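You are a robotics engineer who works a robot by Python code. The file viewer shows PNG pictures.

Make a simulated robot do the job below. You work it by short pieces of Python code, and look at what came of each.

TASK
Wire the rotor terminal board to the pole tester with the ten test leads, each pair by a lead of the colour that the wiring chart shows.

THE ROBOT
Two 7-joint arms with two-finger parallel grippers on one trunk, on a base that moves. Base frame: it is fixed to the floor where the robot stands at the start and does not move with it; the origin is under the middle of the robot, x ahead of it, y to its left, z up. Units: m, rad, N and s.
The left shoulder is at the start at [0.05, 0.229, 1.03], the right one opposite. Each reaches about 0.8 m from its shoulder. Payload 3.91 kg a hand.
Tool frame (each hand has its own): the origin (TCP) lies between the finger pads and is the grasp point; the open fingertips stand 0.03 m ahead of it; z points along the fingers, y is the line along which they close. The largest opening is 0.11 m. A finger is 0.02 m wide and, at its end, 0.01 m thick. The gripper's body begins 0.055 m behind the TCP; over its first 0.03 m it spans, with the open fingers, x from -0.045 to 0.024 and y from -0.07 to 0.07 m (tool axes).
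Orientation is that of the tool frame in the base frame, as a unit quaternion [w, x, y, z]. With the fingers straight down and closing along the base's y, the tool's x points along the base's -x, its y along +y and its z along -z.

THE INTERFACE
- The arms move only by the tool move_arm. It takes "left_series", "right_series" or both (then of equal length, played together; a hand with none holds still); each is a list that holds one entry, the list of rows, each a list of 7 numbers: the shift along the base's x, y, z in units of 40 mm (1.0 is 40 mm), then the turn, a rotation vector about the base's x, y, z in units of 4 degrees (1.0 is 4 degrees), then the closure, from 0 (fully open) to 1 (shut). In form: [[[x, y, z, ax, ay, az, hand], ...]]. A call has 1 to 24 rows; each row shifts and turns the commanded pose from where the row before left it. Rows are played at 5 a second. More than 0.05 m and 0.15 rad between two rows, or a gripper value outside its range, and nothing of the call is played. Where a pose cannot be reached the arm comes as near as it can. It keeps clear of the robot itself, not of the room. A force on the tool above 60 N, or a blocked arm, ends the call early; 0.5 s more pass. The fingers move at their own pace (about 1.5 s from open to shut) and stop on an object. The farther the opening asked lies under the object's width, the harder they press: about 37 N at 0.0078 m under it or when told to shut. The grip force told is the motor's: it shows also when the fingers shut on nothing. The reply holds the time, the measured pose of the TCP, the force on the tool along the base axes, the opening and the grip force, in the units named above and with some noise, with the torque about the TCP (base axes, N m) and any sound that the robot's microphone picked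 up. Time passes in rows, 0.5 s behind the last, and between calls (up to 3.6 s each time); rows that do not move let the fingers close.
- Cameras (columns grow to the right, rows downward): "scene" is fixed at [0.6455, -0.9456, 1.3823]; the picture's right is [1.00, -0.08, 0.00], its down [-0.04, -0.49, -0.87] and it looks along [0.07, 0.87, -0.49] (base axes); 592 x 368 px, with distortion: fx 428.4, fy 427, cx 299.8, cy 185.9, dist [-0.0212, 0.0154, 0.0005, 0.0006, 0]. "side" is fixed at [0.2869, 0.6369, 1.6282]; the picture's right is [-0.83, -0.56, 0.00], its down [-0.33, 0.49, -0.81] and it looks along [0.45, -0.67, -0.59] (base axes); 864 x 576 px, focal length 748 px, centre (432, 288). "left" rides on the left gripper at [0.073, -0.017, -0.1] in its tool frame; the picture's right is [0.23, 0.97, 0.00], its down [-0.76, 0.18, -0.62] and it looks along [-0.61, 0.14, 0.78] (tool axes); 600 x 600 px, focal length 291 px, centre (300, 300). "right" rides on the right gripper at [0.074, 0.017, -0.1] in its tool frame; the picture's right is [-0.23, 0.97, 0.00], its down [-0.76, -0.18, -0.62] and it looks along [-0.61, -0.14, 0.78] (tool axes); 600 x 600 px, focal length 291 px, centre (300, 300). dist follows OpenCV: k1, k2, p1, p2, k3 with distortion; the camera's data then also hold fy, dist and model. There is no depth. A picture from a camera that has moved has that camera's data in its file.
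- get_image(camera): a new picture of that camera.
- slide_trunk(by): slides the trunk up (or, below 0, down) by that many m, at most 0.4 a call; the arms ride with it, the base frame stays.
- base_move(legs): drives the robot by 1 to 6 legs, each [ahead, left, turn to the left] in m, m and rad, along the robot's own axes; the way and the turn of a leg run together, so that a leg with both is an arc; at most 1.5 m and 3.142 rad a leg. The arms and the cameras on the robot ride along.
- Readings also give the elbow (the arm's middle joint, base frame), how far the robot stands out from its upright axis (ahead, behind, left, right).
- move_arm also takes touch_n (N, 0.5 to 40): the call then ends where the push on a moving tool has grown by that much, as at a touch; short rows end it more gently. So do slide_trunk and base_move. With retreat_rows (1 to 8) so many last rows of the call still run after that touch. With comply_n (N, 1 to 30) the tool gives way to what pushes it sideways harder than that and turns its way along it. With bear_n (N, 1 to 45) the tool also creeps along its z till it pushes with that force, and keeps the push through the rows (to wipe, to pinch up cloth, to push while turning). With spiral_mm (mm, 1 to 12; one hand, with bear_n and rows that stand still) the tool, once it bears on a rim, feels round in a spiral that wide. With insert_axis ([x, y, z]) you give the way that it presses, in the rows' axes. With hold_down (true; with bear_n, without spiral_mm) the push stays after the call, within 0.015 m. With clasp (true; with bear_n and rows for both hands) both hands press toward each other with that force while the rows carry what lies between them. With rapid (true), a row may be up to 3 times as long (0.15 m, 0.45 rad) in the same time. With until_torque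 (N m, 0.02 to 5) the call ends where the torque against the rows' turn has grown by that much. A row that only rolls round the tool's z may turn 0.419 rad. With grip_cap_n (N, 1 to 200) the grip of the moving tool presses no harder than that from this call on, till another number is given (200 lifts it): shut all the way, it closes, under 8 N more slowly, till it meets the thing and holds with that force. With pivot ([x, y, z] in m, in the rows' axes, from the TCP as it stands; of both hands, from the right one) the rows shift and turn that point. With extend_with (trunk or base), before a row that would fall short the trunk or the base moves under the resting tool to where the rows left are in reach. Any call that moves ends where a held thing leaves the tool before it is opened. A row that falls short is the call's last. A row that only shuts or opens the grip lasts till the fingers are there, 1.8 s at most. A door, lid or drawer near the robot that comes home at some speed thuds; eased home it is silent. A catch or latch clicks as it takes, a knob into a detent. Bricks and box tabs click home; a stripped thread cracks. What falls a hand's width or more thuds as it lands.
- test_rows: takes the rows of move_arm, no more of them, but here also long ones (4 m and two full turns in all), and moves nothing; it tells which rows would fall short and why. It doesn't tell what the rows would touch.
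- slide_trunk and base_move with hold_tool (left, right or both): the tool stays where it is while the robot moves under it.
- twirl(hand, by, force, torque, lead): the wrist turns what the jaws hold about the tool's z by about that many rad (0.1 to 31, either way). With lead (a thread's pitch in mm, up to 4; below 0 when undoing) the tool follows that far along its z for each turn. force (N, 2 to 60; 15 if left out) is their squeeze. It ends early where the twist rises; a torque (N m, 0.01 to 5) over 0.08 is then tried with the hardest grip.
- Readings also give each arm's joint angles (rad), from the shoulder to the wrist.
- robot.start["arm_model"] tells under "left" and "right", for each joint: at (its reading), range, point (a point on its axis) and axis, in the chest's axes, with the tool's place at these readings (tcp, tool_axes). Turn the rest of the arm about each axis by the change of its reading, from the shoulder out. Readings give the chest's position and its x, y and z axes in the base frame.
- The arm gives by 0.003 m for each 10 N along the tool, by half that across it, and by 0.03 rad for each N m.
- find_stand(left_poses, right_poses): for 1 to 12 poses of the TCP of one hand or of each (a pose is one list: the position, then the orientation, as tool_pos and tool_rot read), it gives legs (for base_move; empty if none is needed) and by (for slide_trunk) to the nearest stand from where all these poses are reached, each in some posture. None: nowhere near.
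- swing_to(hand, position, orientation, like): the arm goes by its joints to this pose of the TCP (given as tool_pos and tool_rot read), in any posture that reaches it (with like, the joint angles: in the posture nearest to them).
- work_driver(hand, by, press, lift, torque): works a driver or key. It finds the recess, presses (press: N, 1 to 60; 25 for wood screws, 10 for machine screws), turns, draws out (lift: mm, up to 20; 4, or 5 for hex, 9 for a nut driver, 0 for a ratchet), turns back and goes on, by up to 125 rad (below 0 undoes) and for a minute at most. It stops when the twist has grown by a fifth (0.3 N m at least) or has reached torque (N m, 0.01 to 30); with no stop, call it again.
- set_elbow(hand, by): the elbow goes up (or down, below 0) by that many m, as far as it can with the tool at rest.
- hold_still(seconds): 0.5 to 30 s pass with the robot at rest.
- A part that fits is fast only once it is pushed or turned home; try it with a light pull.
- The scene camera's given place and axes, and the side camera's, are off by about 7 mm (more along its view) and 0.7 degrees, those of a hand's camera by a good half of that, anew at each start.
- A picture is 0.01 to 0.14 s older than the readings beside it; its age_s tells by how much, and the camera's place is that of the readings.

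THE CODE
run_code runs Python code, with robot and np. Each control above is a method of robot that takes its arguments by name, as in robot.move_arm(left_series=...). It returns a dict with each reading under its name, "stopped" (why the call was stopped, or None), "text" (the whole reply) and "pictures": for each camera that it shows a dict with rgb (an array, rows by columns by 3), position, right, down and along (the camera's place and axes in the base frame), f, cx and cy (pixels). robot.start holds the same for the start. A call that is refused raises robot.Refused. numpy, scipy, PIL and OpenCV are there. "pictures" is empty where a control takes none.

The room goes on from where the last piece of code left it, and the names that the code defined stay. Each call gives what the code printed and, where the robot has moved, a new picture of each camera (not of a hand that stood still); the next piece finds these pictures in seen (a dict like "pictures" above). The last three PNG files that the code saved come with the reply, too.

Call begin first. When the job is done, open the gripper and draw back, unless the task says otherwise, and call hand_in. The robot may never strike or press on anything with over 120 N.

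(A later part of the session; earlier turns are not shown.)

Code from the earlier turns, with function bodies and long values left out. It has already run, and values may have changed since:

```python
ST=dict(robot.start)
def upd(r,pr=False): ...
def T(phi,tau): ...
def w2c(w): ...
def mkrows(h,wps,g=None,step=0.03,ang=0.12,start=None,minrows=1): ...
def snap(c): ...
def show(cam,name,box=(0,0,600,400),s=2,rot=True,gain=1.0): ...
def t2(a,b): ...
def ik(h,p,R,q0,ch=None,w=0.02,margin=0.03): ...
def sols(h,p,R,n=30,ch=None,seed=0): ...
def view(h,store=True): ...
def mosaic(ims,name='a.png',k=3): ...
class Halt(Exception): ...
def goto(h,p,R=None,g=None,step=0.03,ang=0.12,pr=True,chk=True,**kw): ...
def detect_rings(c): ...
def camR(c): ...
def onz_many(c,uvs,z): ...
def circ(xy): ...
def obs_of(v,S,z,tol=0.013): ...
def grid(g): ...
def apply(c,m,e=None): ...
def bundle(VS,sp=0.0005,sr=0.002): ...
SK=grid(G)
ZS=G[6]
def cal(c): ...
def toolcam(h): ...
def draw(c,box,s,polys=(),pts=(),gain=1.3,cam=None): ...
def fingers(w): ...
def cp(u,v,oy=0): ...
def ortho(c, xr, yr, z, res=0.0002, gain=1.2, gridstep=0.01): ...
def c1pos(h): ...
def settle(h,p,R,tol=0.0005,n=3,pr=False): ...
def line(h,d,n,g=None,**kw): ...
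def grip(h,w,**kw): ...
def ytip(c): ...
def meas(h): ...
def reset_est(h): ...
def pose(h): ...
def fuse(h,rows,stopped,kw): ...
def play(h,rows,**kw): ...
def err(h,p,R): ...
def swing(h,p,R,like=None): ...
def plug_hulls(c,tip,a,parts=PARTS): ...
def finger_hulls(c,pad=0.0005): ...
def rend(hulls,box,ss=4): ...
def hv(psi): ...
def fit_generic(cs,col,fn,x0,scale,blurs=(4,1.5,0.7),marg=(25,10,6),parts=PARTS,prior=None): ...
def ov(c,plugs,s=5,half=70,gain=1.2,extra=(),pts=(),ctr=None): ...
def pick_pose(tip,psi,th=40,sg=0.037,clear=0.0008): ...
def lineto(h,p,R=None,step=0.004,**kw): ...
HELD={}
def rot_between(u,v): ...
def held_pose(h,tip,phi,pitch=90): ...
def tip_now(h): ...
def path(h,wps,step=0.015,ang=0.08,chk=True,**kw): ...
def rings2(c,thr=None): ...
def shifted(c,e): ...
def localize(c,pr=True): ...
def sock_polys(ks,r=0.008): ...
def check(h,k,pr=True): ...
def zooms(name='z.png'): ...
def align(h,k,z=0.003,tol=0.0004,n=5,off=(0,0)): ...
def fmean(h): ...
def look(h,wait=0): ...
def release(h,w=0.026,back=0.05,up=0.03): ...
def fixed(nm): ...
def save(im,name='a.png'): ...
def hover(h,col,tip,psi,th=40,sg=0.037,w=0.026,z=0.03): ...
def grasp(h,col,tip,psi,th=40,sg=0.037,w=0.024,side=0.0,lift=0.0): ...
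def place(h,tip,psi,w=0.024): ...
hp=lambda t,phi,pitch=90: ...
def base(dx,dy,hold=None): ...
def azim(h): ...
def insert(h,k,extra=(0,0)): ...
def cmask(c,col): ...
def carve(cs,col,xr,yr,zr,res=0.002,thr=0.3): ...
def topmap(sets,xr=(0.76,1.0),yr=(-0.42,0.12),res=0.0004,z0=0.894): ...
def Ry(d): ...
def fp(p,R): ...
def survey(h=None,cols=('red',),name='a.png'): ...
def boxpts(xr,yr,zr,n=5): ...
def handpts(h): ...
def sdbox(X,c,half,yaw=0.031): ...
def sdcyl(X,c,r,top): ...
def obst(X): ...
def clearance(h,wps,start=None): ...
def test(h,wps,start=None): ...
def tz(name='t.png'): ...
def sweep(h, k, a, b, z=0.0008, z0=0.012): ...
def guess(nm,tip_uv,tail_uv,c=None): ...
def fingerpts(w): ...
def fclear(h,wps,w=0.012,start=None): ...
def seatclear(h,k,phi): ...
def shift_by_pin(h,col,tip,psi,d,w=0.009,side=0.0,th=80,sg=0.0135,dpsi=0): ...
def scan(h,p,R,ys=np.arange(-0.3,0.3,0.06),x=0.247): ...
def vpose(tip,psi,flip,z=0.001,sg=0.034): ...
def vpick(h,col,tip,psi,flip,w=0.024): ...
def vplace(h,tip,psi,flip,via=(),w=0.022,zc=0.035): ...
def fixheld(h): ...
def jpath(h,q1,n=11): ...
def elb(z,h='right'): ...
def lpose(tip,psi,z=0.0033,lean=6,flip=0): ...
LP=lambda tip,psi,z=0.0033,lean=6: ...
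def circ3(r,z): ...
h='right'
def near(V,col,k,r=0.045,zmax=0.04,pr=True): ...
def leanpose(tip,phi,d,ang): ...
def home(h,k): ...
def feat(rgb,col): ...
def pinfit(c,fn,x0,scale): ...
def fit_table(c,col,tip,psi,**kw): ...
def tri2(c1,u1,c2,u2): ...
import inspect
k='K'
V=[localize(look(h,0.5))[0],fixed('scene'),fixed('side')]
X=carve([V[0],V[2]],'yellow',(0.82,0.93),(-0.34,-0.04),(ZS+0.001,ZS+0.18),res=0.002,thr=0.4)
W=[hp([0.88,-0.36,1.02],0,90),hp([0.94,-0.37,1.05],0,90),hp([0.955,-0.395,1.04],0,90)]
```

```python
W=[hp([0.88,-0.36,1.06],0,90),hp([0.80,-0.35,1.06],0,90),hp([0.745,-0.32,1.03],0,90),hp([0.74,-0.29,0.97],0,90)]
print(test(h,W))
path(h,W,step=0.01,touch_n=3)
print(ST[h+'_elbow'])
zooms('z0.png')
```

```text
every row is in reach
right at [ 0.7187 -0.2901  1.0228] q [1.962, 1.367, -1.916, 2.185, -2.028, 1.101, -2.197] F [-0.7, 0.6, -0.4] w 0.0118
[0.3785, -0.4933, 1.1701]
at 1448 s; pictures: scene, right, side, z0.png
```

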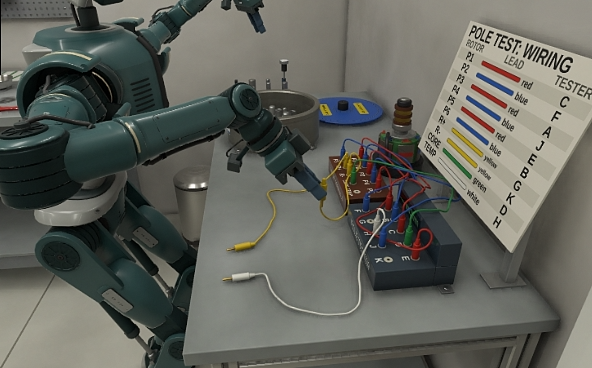

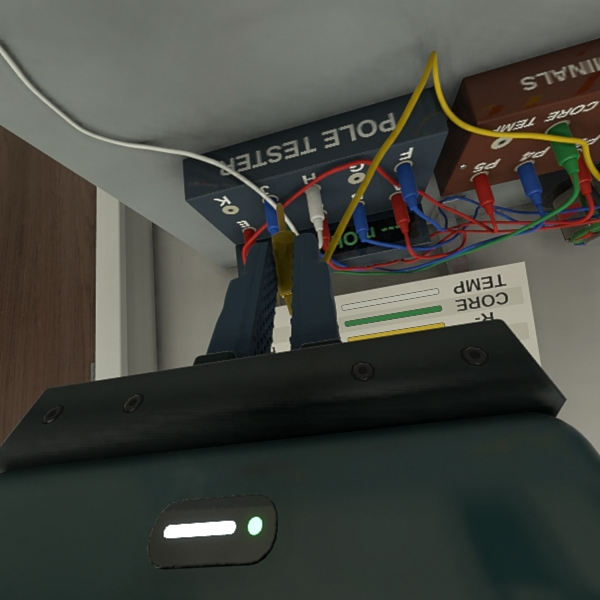

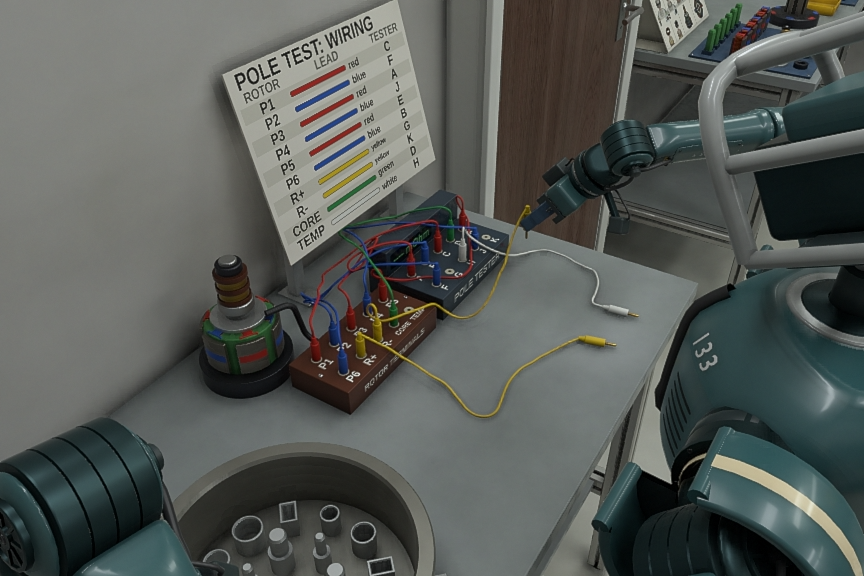

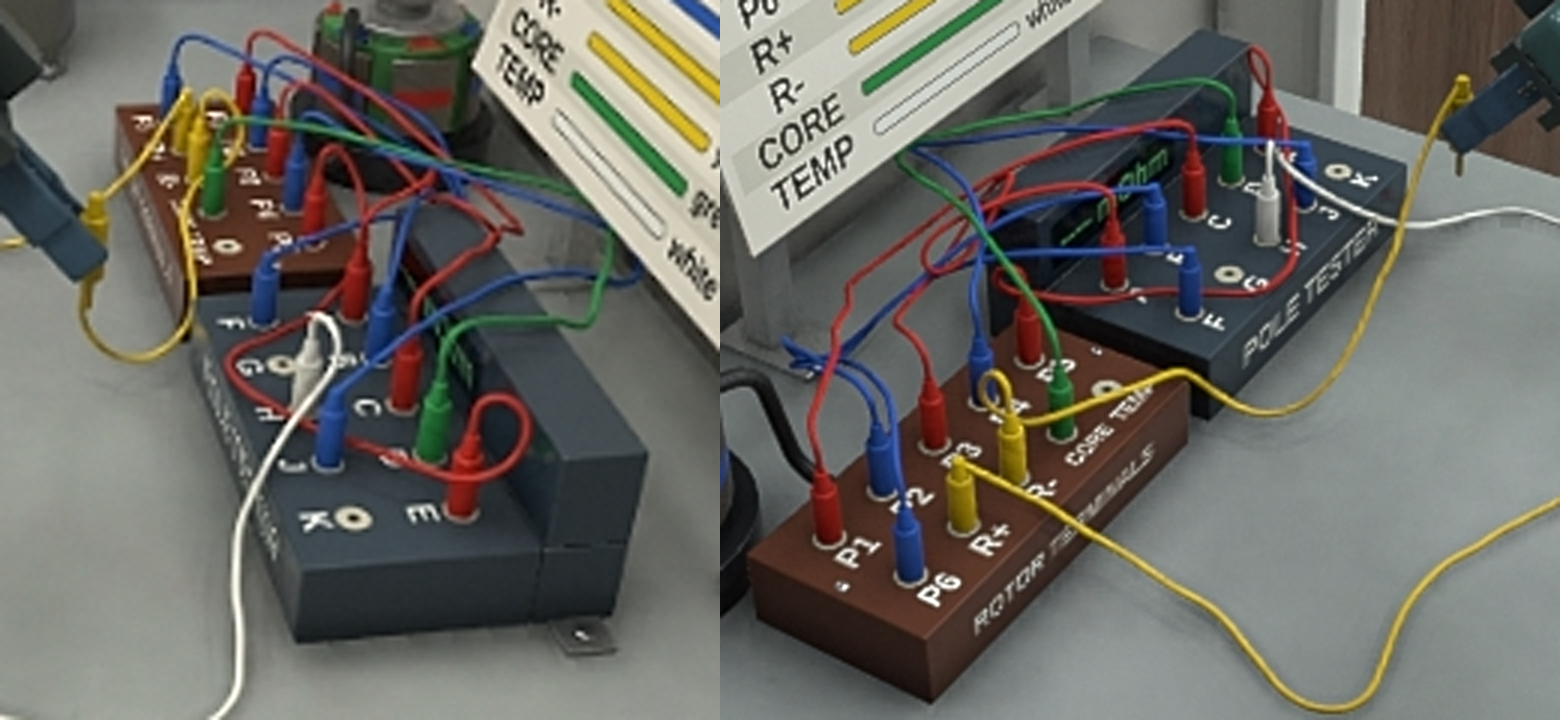

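```python
W=[hp([0.76,-0.365,0.96],0,90),hp([0.82,-0.362,0.935],0,90),hp(SK['K']+[0,0,0.025],0,90)]
print(test(h,W))
path(h,W,step=0.008,touch_n=3)
path(h,[hp(SK[k]+[0,0,0.012],0)],step=0.006,touch_n=4)
c,t,a,im=check(h,k); save(im); print(ST[h+'_elbow'])
zooms('z0.png')
```

```text
every row is in reach
right at [ 0.8315 -0.3588  0.9718] q [1.815, 1.162, -1.986, 1.639, -1.901, 0.771, -2.48] F [-0.3, 1.2, 0.4] w 0.0118
right at [ 0.831  -0.3584  0.9587] q [1.787, 1.157, -1.991, 1.634, -1.927, 0.744, -2.461] F [-0.4, -0.1, -0.3] w 0.0118
loc ['G', 'K'] d mm [ 1.2 -1.4 -0.2] deg [-0.07 -0.01  0.01] rms px 0.04
tip-socket mm [ 0.9 -1.5 11.4] axis [ 0.    -0.001 -1.   ] F [-0.4, -0.1, -0.3] w 0.0118
[0.4363, -0.4706, 1.1675]
at 1457 s; pictures: scene, right, side, a.png, z0.png
```

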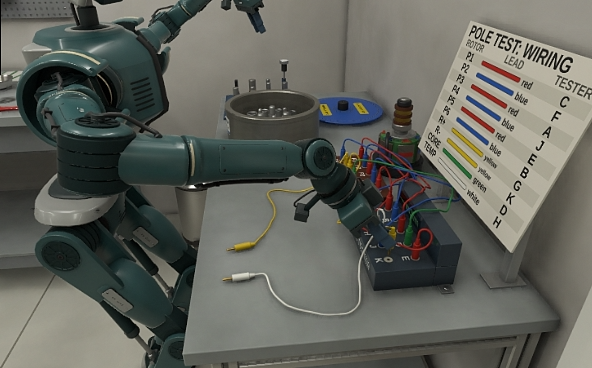

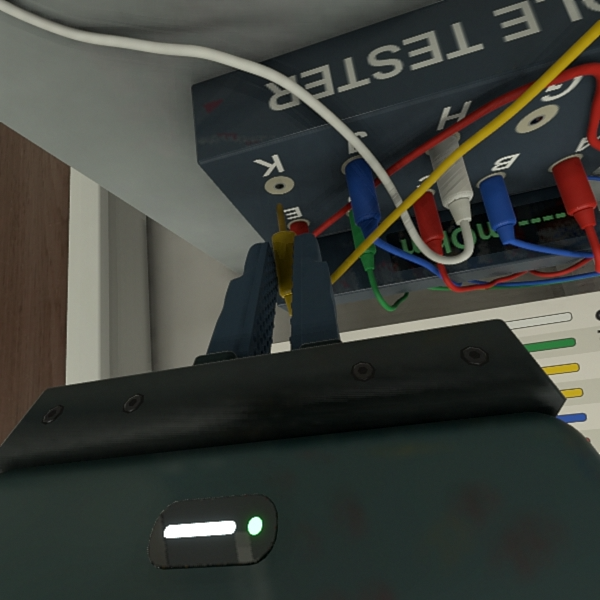

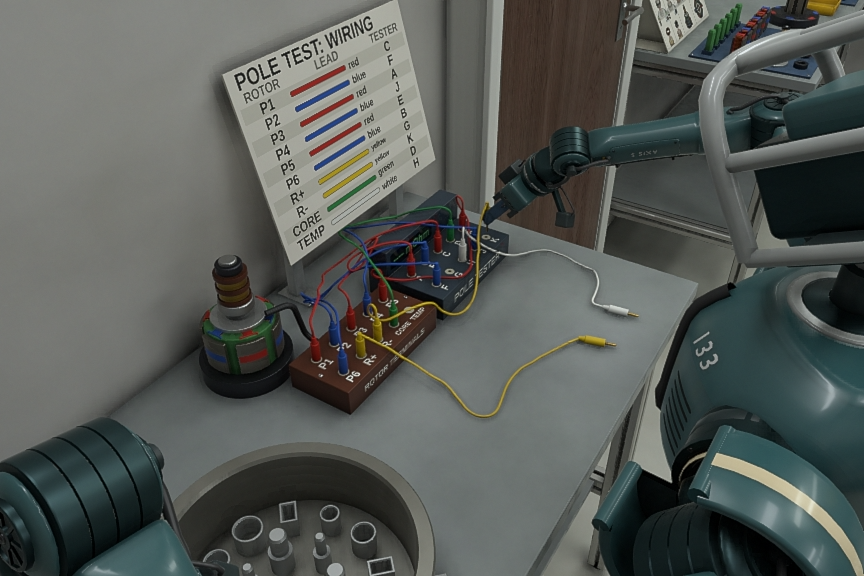

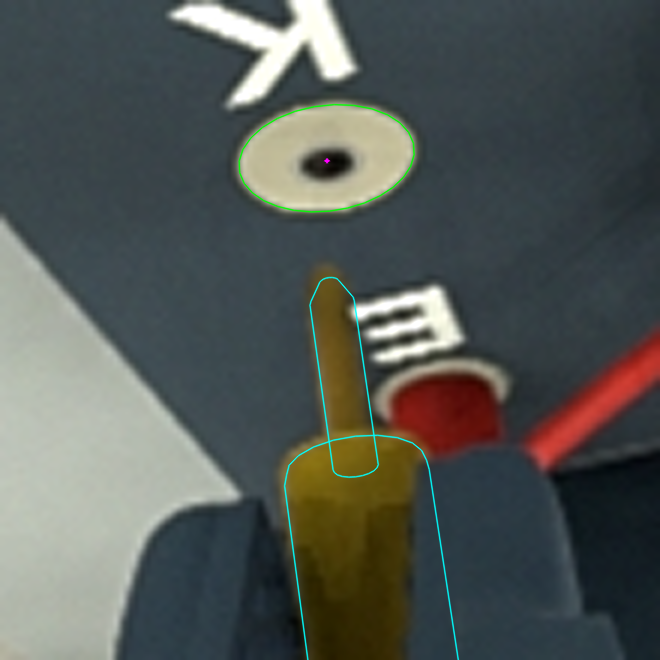

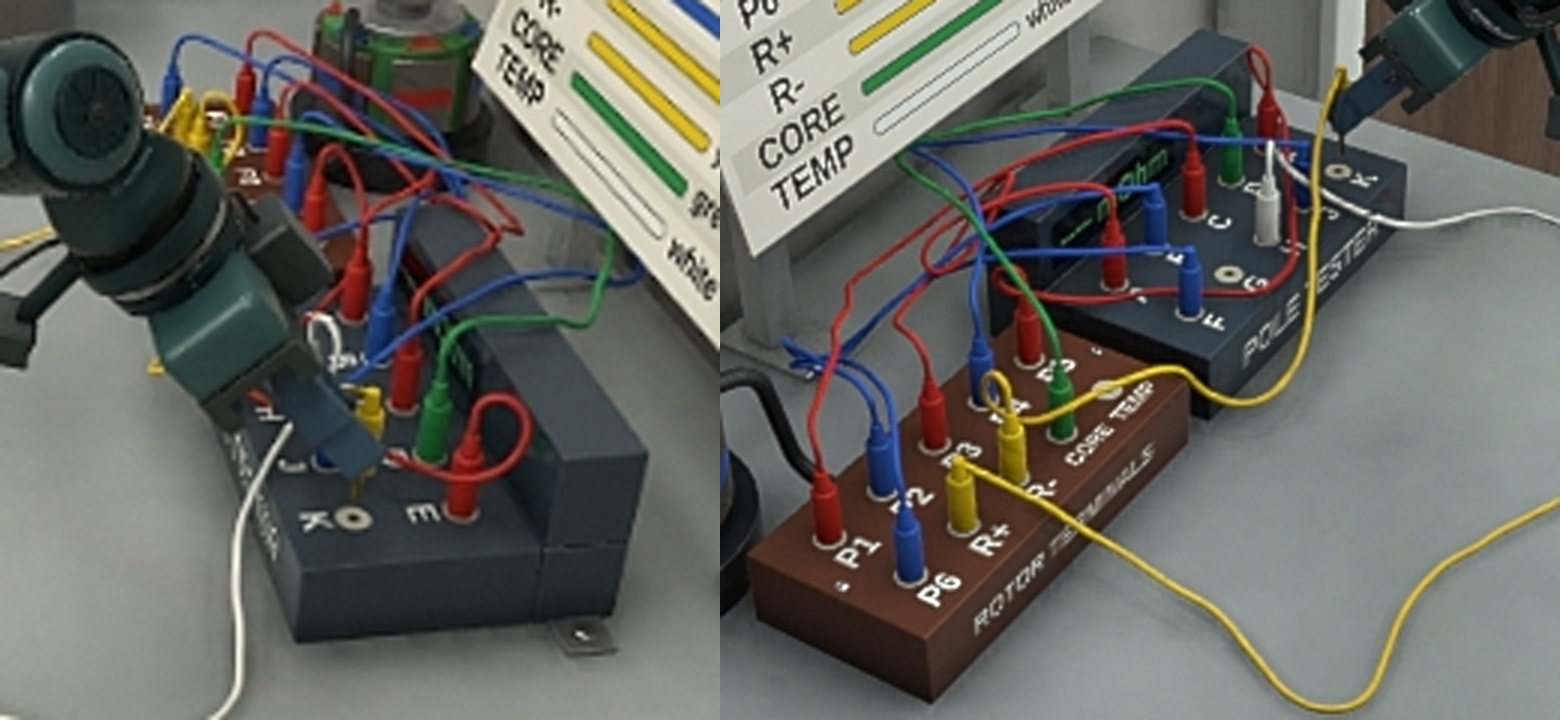

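```python
insert(h,k,extra=(0.0002,0.0001))
```

```text
tip-target [-0.3 -1.3  8.4]
  tip-target [-0.3 -0.1  0.2]
  entry [ 2.6  0.5 -4.6] [2.3, -2.6, 2.2]
   >> heard: snap
  end [  1.8  -0.1 -18.1] along/lat 1.8 -0.1 F [-4.2 -2.4 16.4] snap True steps 12
at 1468 s; pictures: scene, right, side, i.png
```

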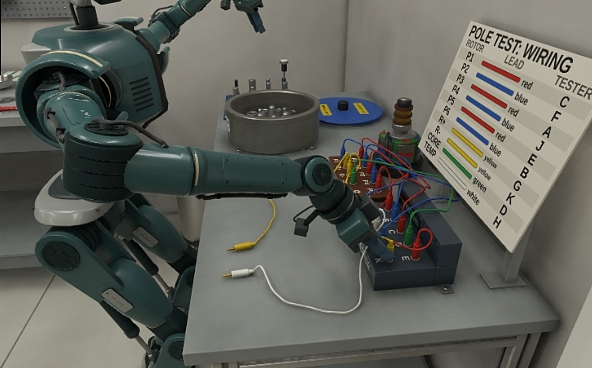

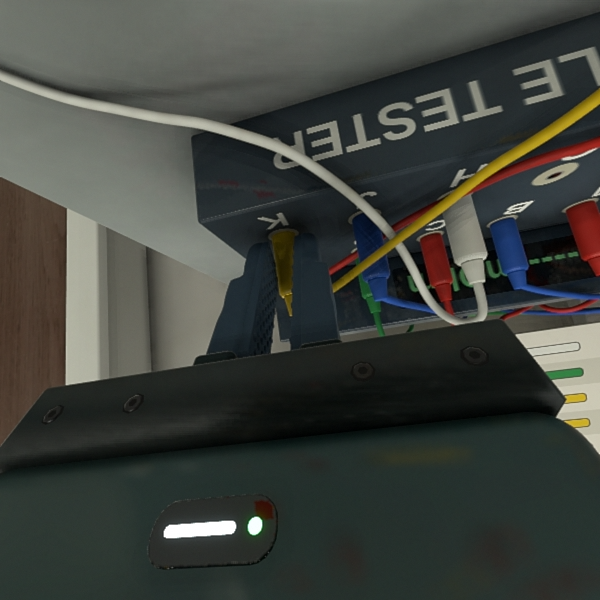

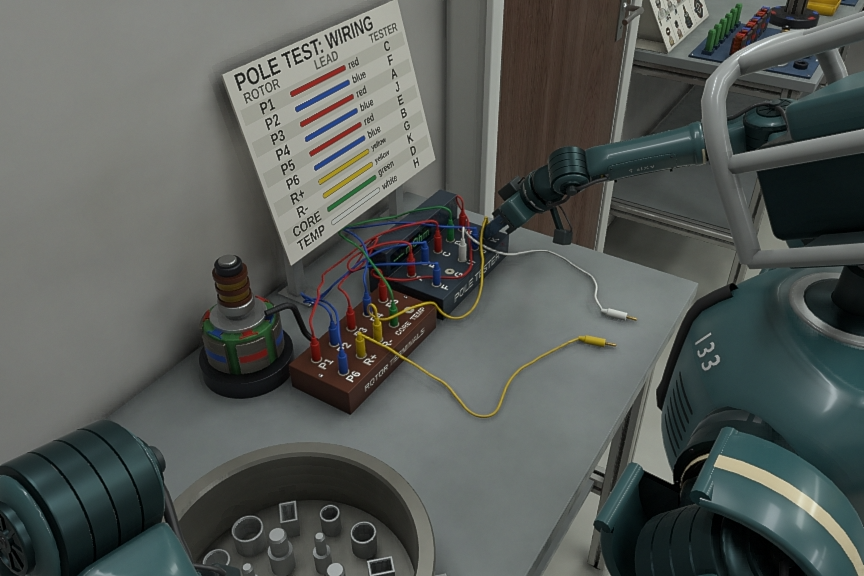

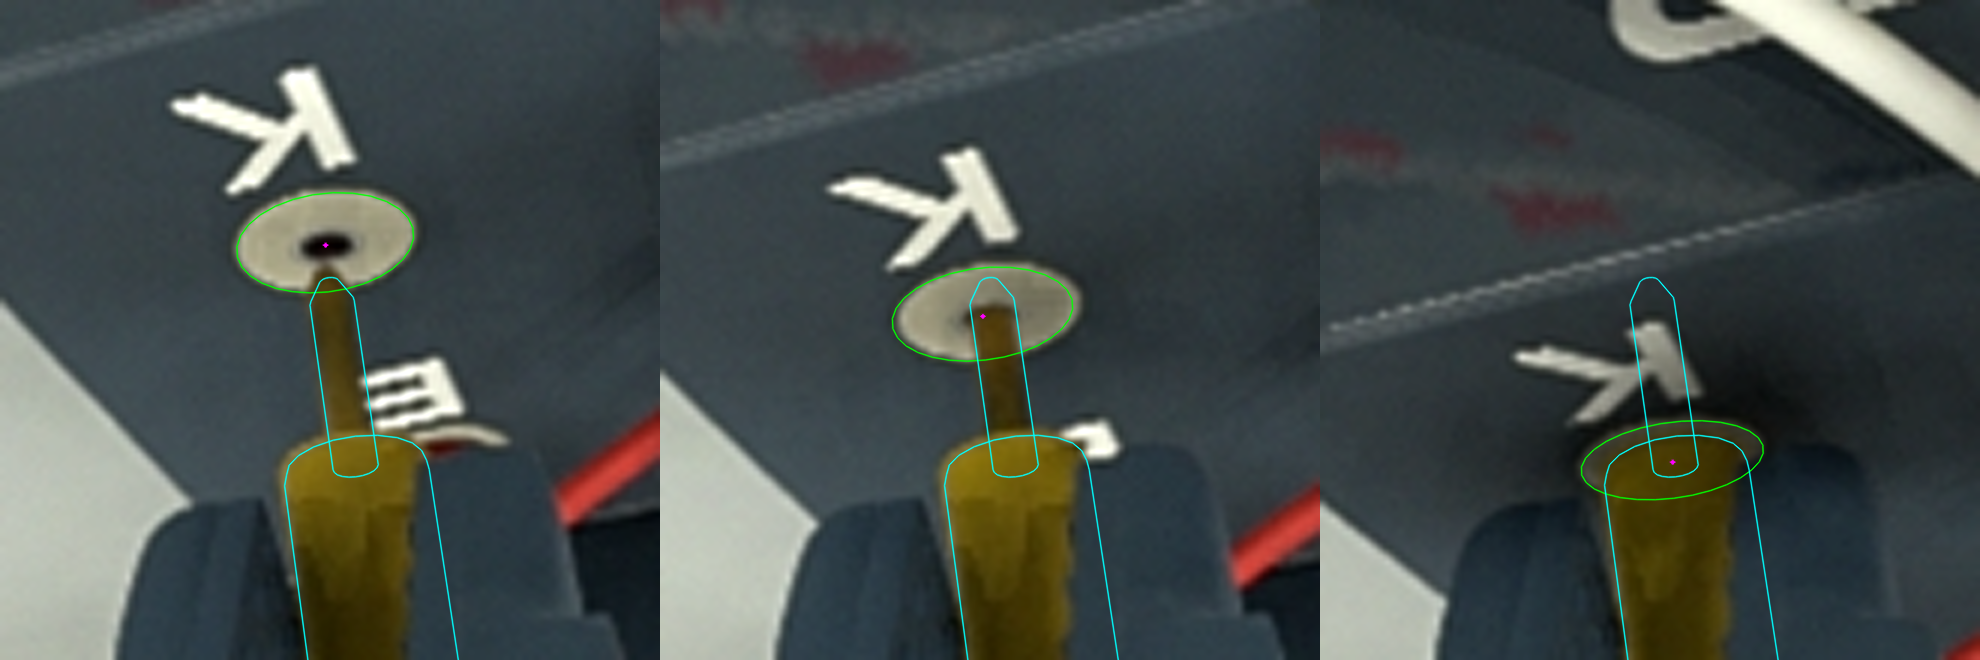

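```python
release(h,w=0.022,up=0.05)
print(pose(h)[0])
tz()
```

```text
unloaded [1.2, -2.8, 2.4]
[ 0.8001 -0.3571  1.0178]
at 1474 s; pictures: scene, right, side, t.png
```

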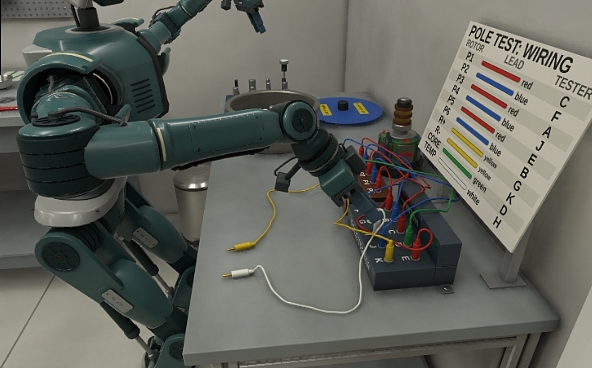

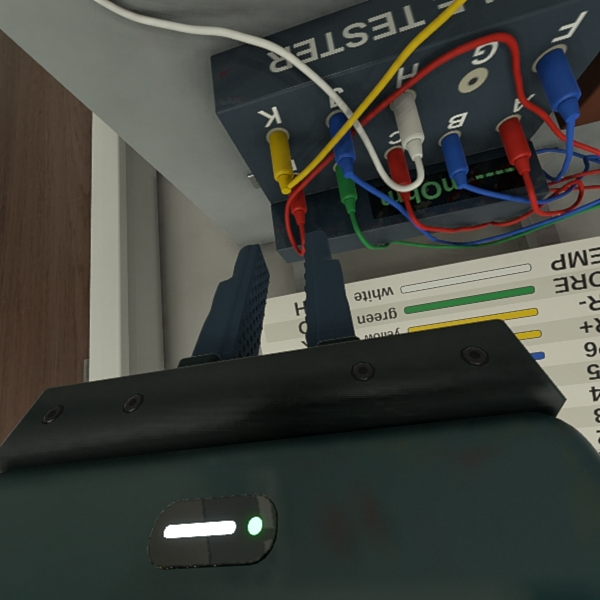

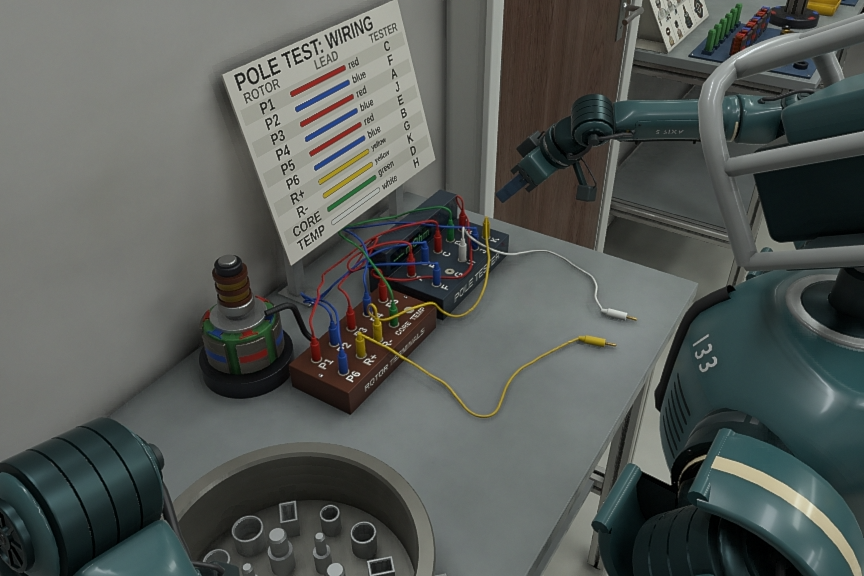

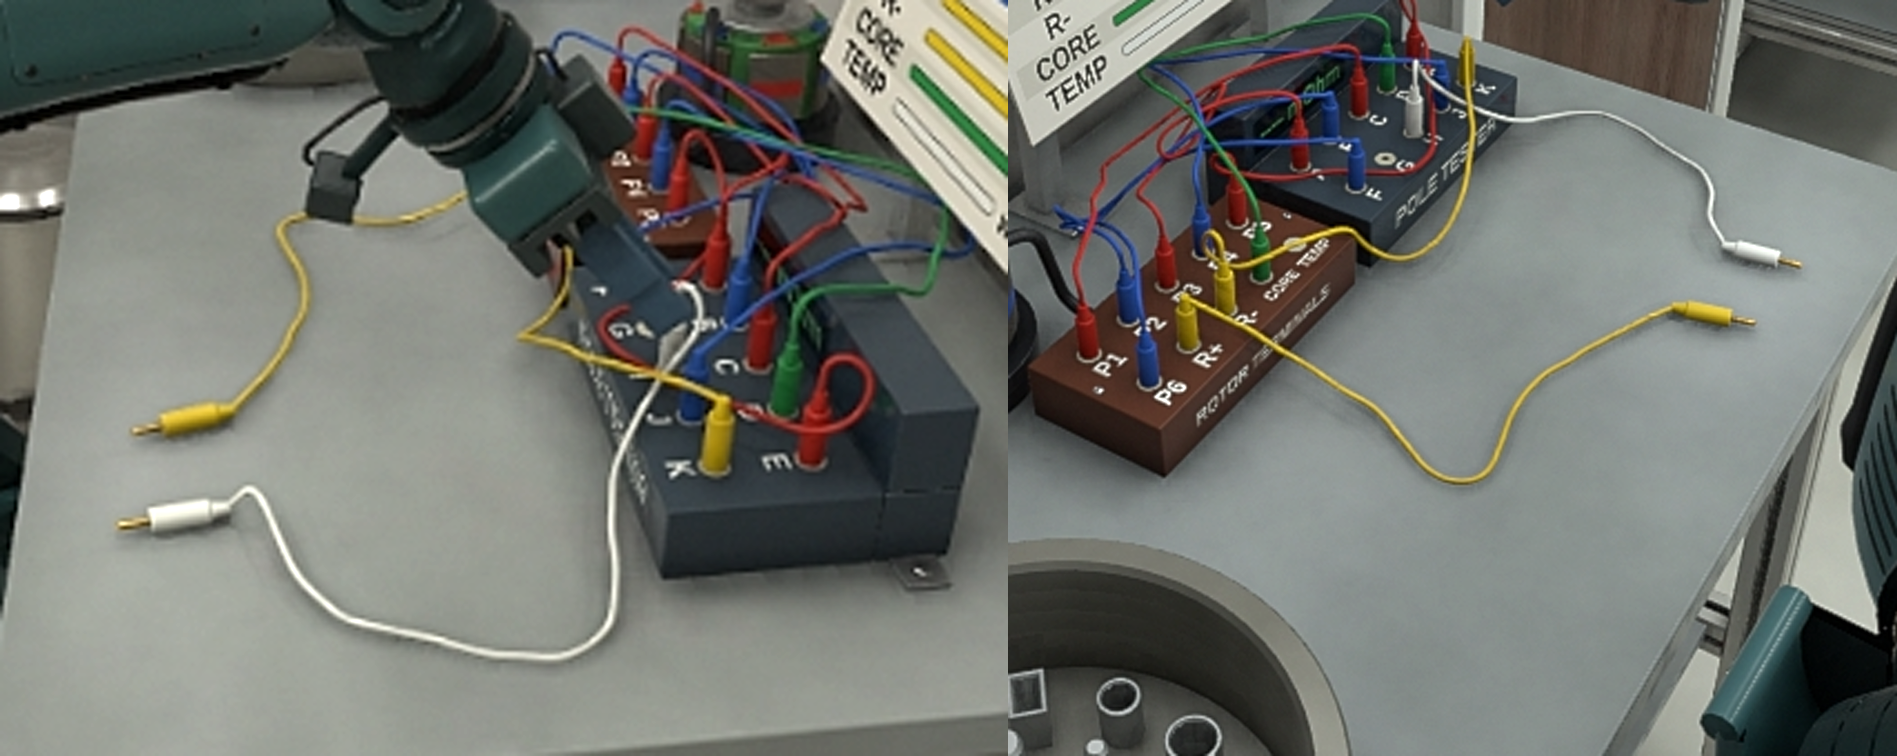

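```python
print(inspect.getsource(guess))
g=guess('side',(616,346),(580,339)); print(g)
tip,psi=g[0],g[1]
p,R=pick_pose(tip,psi); print(p)
path(h,[(np.array([0.74,-0.32,1.05]),pose(h)[1])])
base(0,-0.107,hold='right')
W=[(np.array([0.66,-0.26,1.04]),T(10,0)),(p+[0,0,0.09],R)]
print(test(h,W), ST[h+'_elbow'])
```

```text
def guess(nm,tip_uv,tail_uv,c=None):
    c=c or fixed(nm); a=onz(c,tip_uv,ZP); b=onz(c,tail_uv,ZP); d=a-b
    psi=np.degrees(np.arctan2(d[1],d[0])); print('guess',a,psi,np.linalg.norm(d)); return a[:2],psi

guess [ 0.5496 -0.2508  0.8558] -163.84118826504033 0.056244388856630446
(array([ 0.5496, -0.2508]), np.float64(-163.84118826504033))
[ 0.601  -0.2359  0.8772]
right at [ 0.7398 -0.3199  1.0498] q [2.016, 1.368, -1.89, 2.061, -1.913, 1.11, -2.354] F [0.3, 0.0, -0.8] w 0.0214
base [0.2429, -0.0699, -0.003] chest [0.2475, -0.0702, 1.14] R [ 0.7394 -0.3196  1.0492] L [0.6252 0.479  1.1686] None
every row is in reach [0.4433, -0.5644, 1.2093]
at 1478 s; pictures: scene, right, left, side
```

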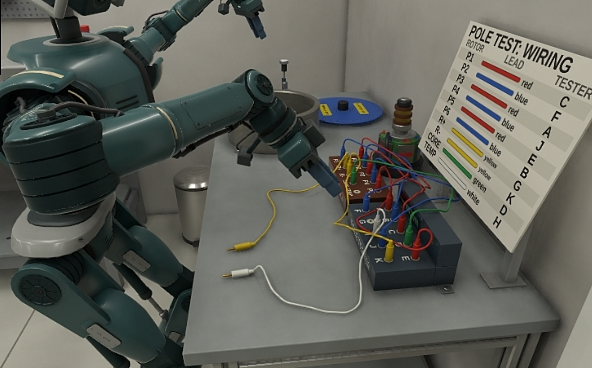

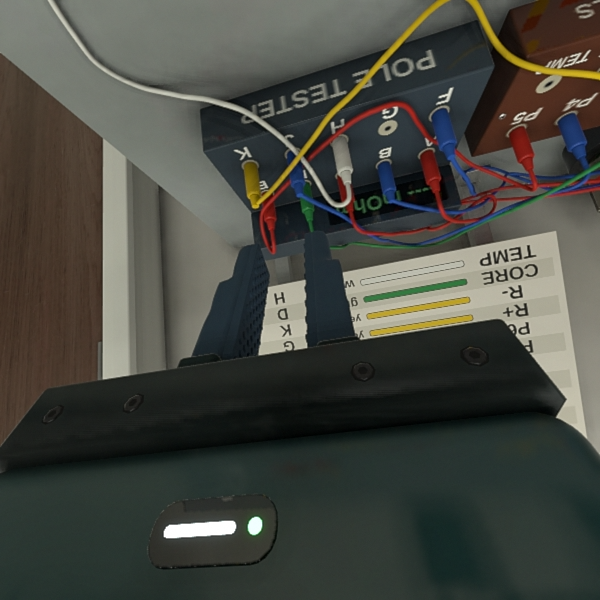

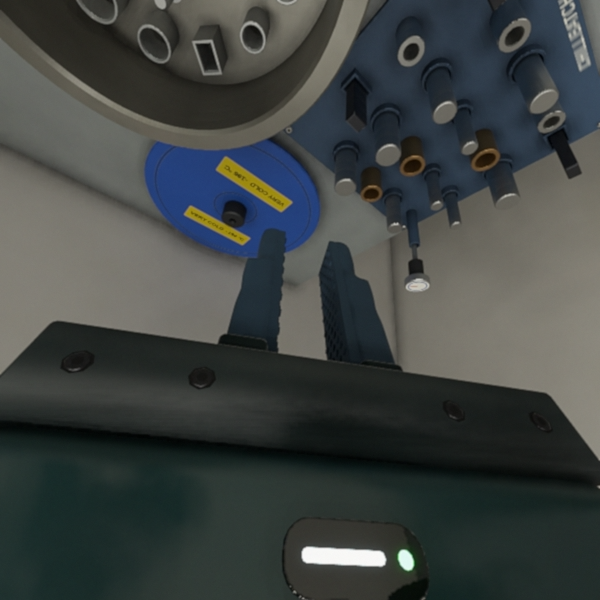

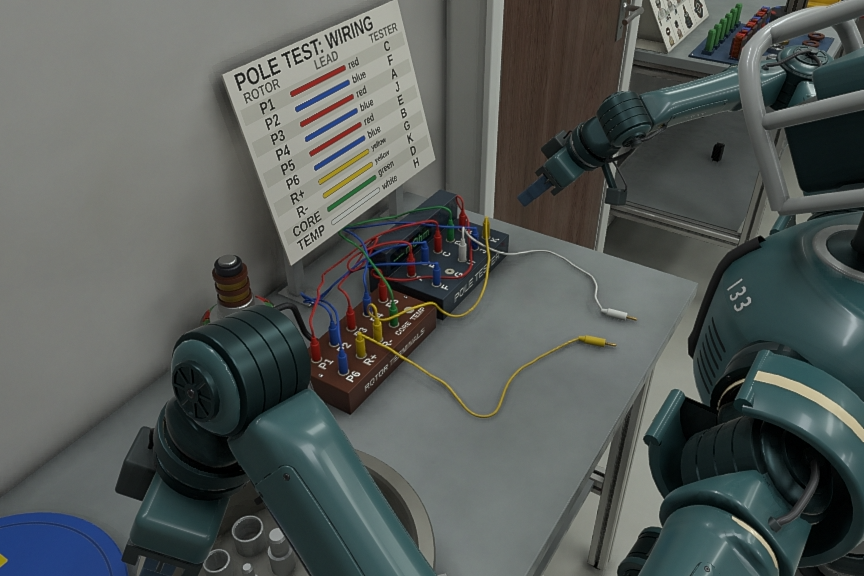

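```python
path(h,W)
tip,psi,im=hover(h,'yellow',tip,psi); save(im); print(ST[h+'_elbow'],ST[h+'_joint angles'])
```

```text
right at [ 0.6019 -0.2353  0.9671] q [1.712, 0.494, -1.963, 1.569, -0.855, 1.904, -2.388] F [-0.3, 0.7, -0.7] w 0.0214
plug [ 0.5506 -0.2554  0.8558] -163.4 q 0.044
[0.5815, -0.4191, 1.1491] [1.614, 0.463, -2.014, 1.515, -0.932, 1.826, -2.442]
at 1484 s; pictures: scene, right, side, a.png
```

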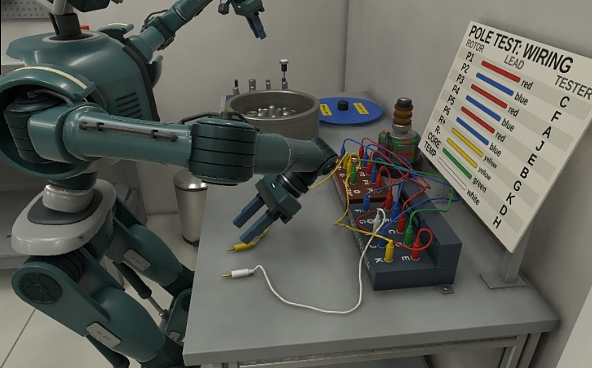

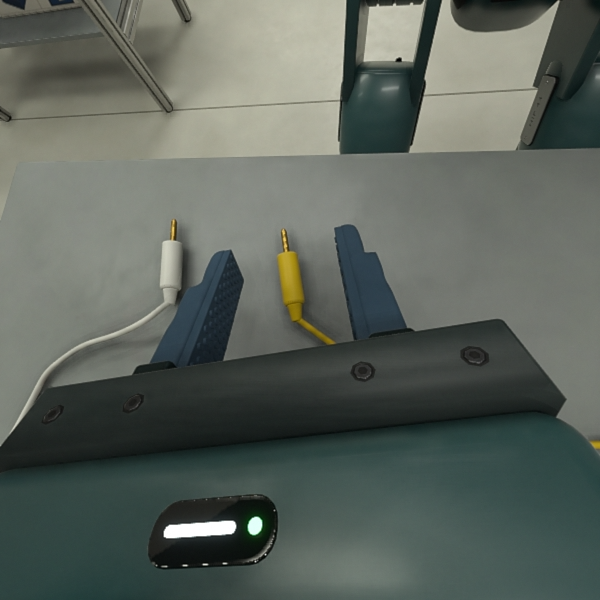

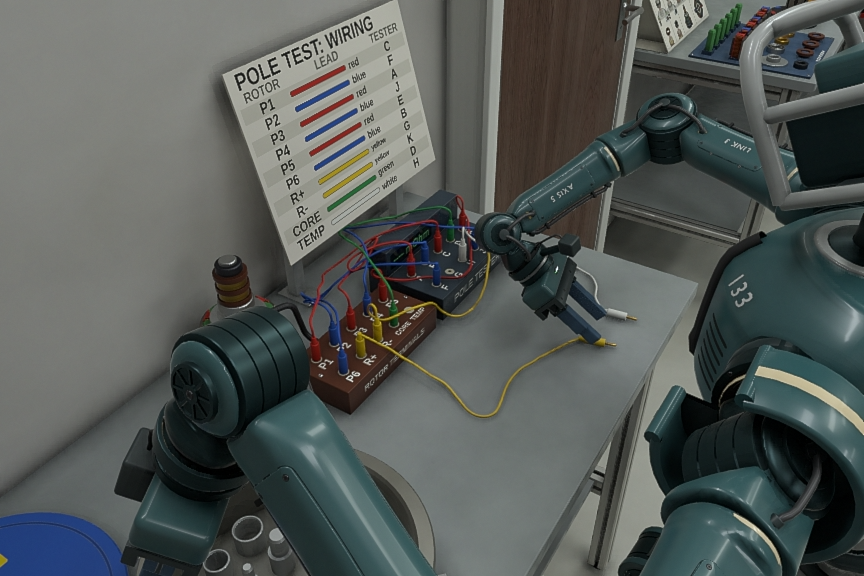

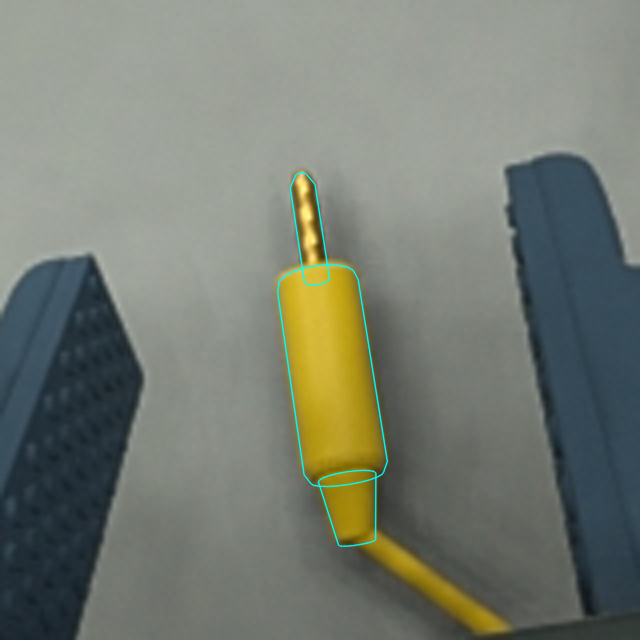

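```python
im=grasp(h,'yellow',tip,psi,lift=0.05); fixheld(h); k='G'; save(im)
print(HELD[h], azim(h))
```

```text
held {'tip': array([0.0182, 0.0006, 0.0552]), 'a': array([0.6425, 0.0162, 0.7661]), 'col': 'yellow'} w 0.0114 q 0.008 c1 height 0.9 F [0.7, 0.2, 1.5]
{'tip': array([0.0182, 0.0005, 0.0552]), 'a': array([0.6426, 0.    , 0.7662]), 'col': 'yellow'} -163.9666635327955
at 1490 s; pictures: scene, right, side, a.png
```

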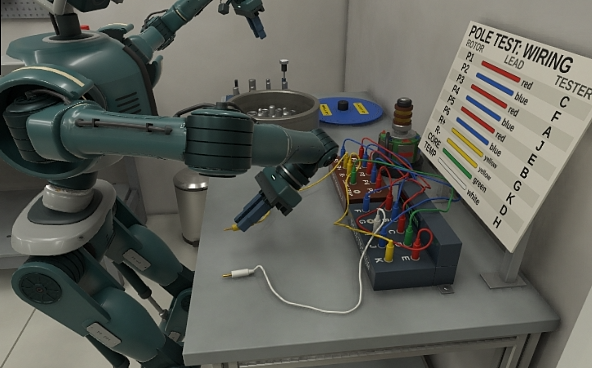

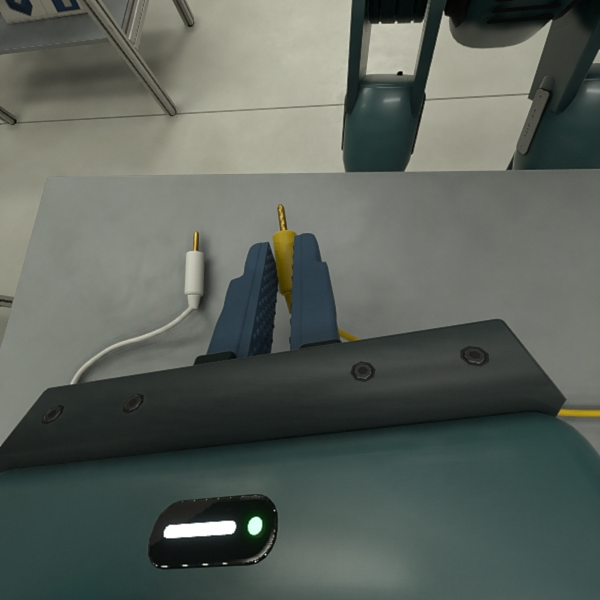

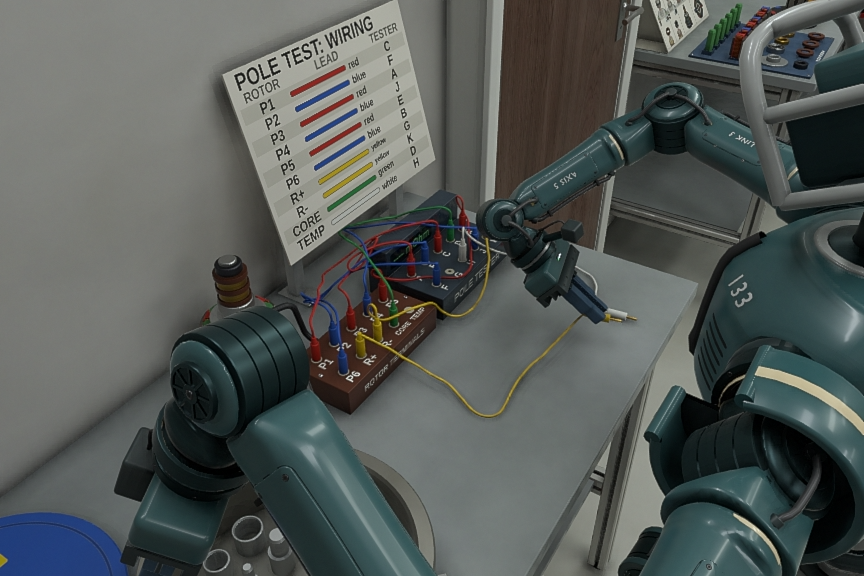

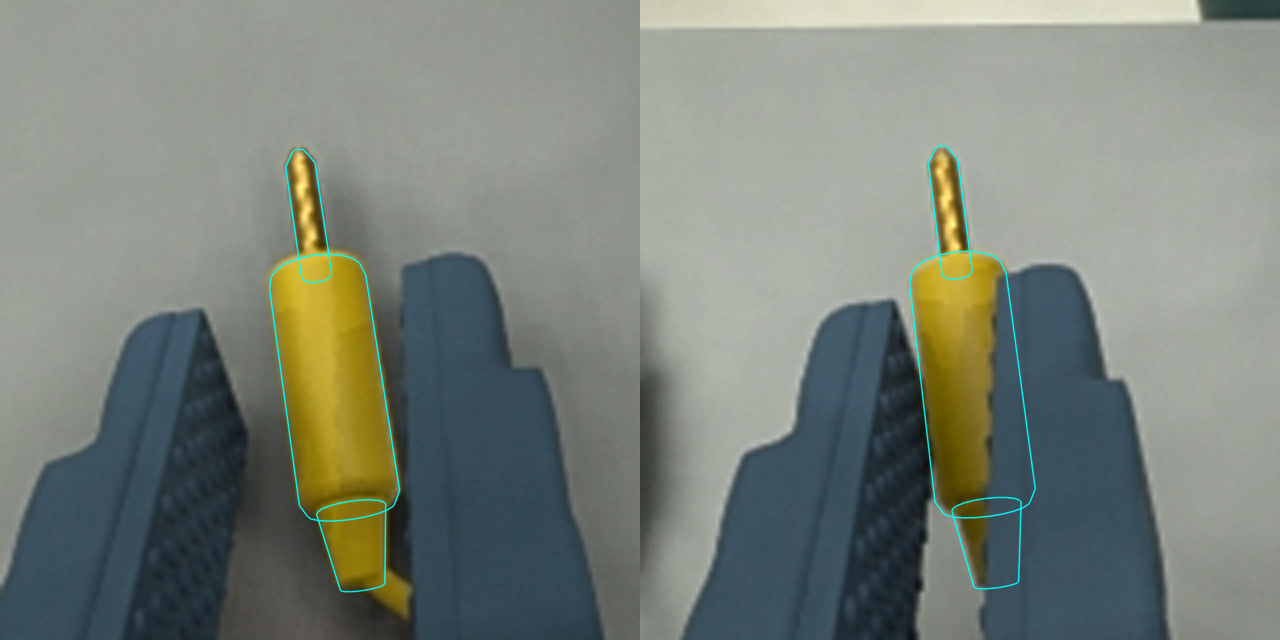

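```python
W=[hp([0.59,-0.24,0.98],14,20),hp([0.66,-0.24,1.02],8,55),hp([0.74,-0.25,1.0],0,90)]
print(test(h,W))
path(h,W,step=0.012)
base(0,0.107,hold='right')
print(ST[h+'_elbow'], seatclear(h,'G',0))
tz()
```

```text
every row is in reach
right at [ 0.7188 -0.2498  1.0539] q [2.051, 0.888, -1.92, 2.222, -2.016, 1.251, -1.709] F [0.1, 0.4, -1.0] w 0.0113
base [0.2466, 0.0341, 0.004] chest [0.2478, 0.0331, 1.1476] R [ 0.7182 -0.2515  1.0542] L [0.6254 0.5841 1.1673] None
[0.405, -0.4816, 1.1978] ((0.0097, 'F', 0), (0.059, 'plugF', 0))
at 1499 s; pictures: scene, right, left, side, t.png
```

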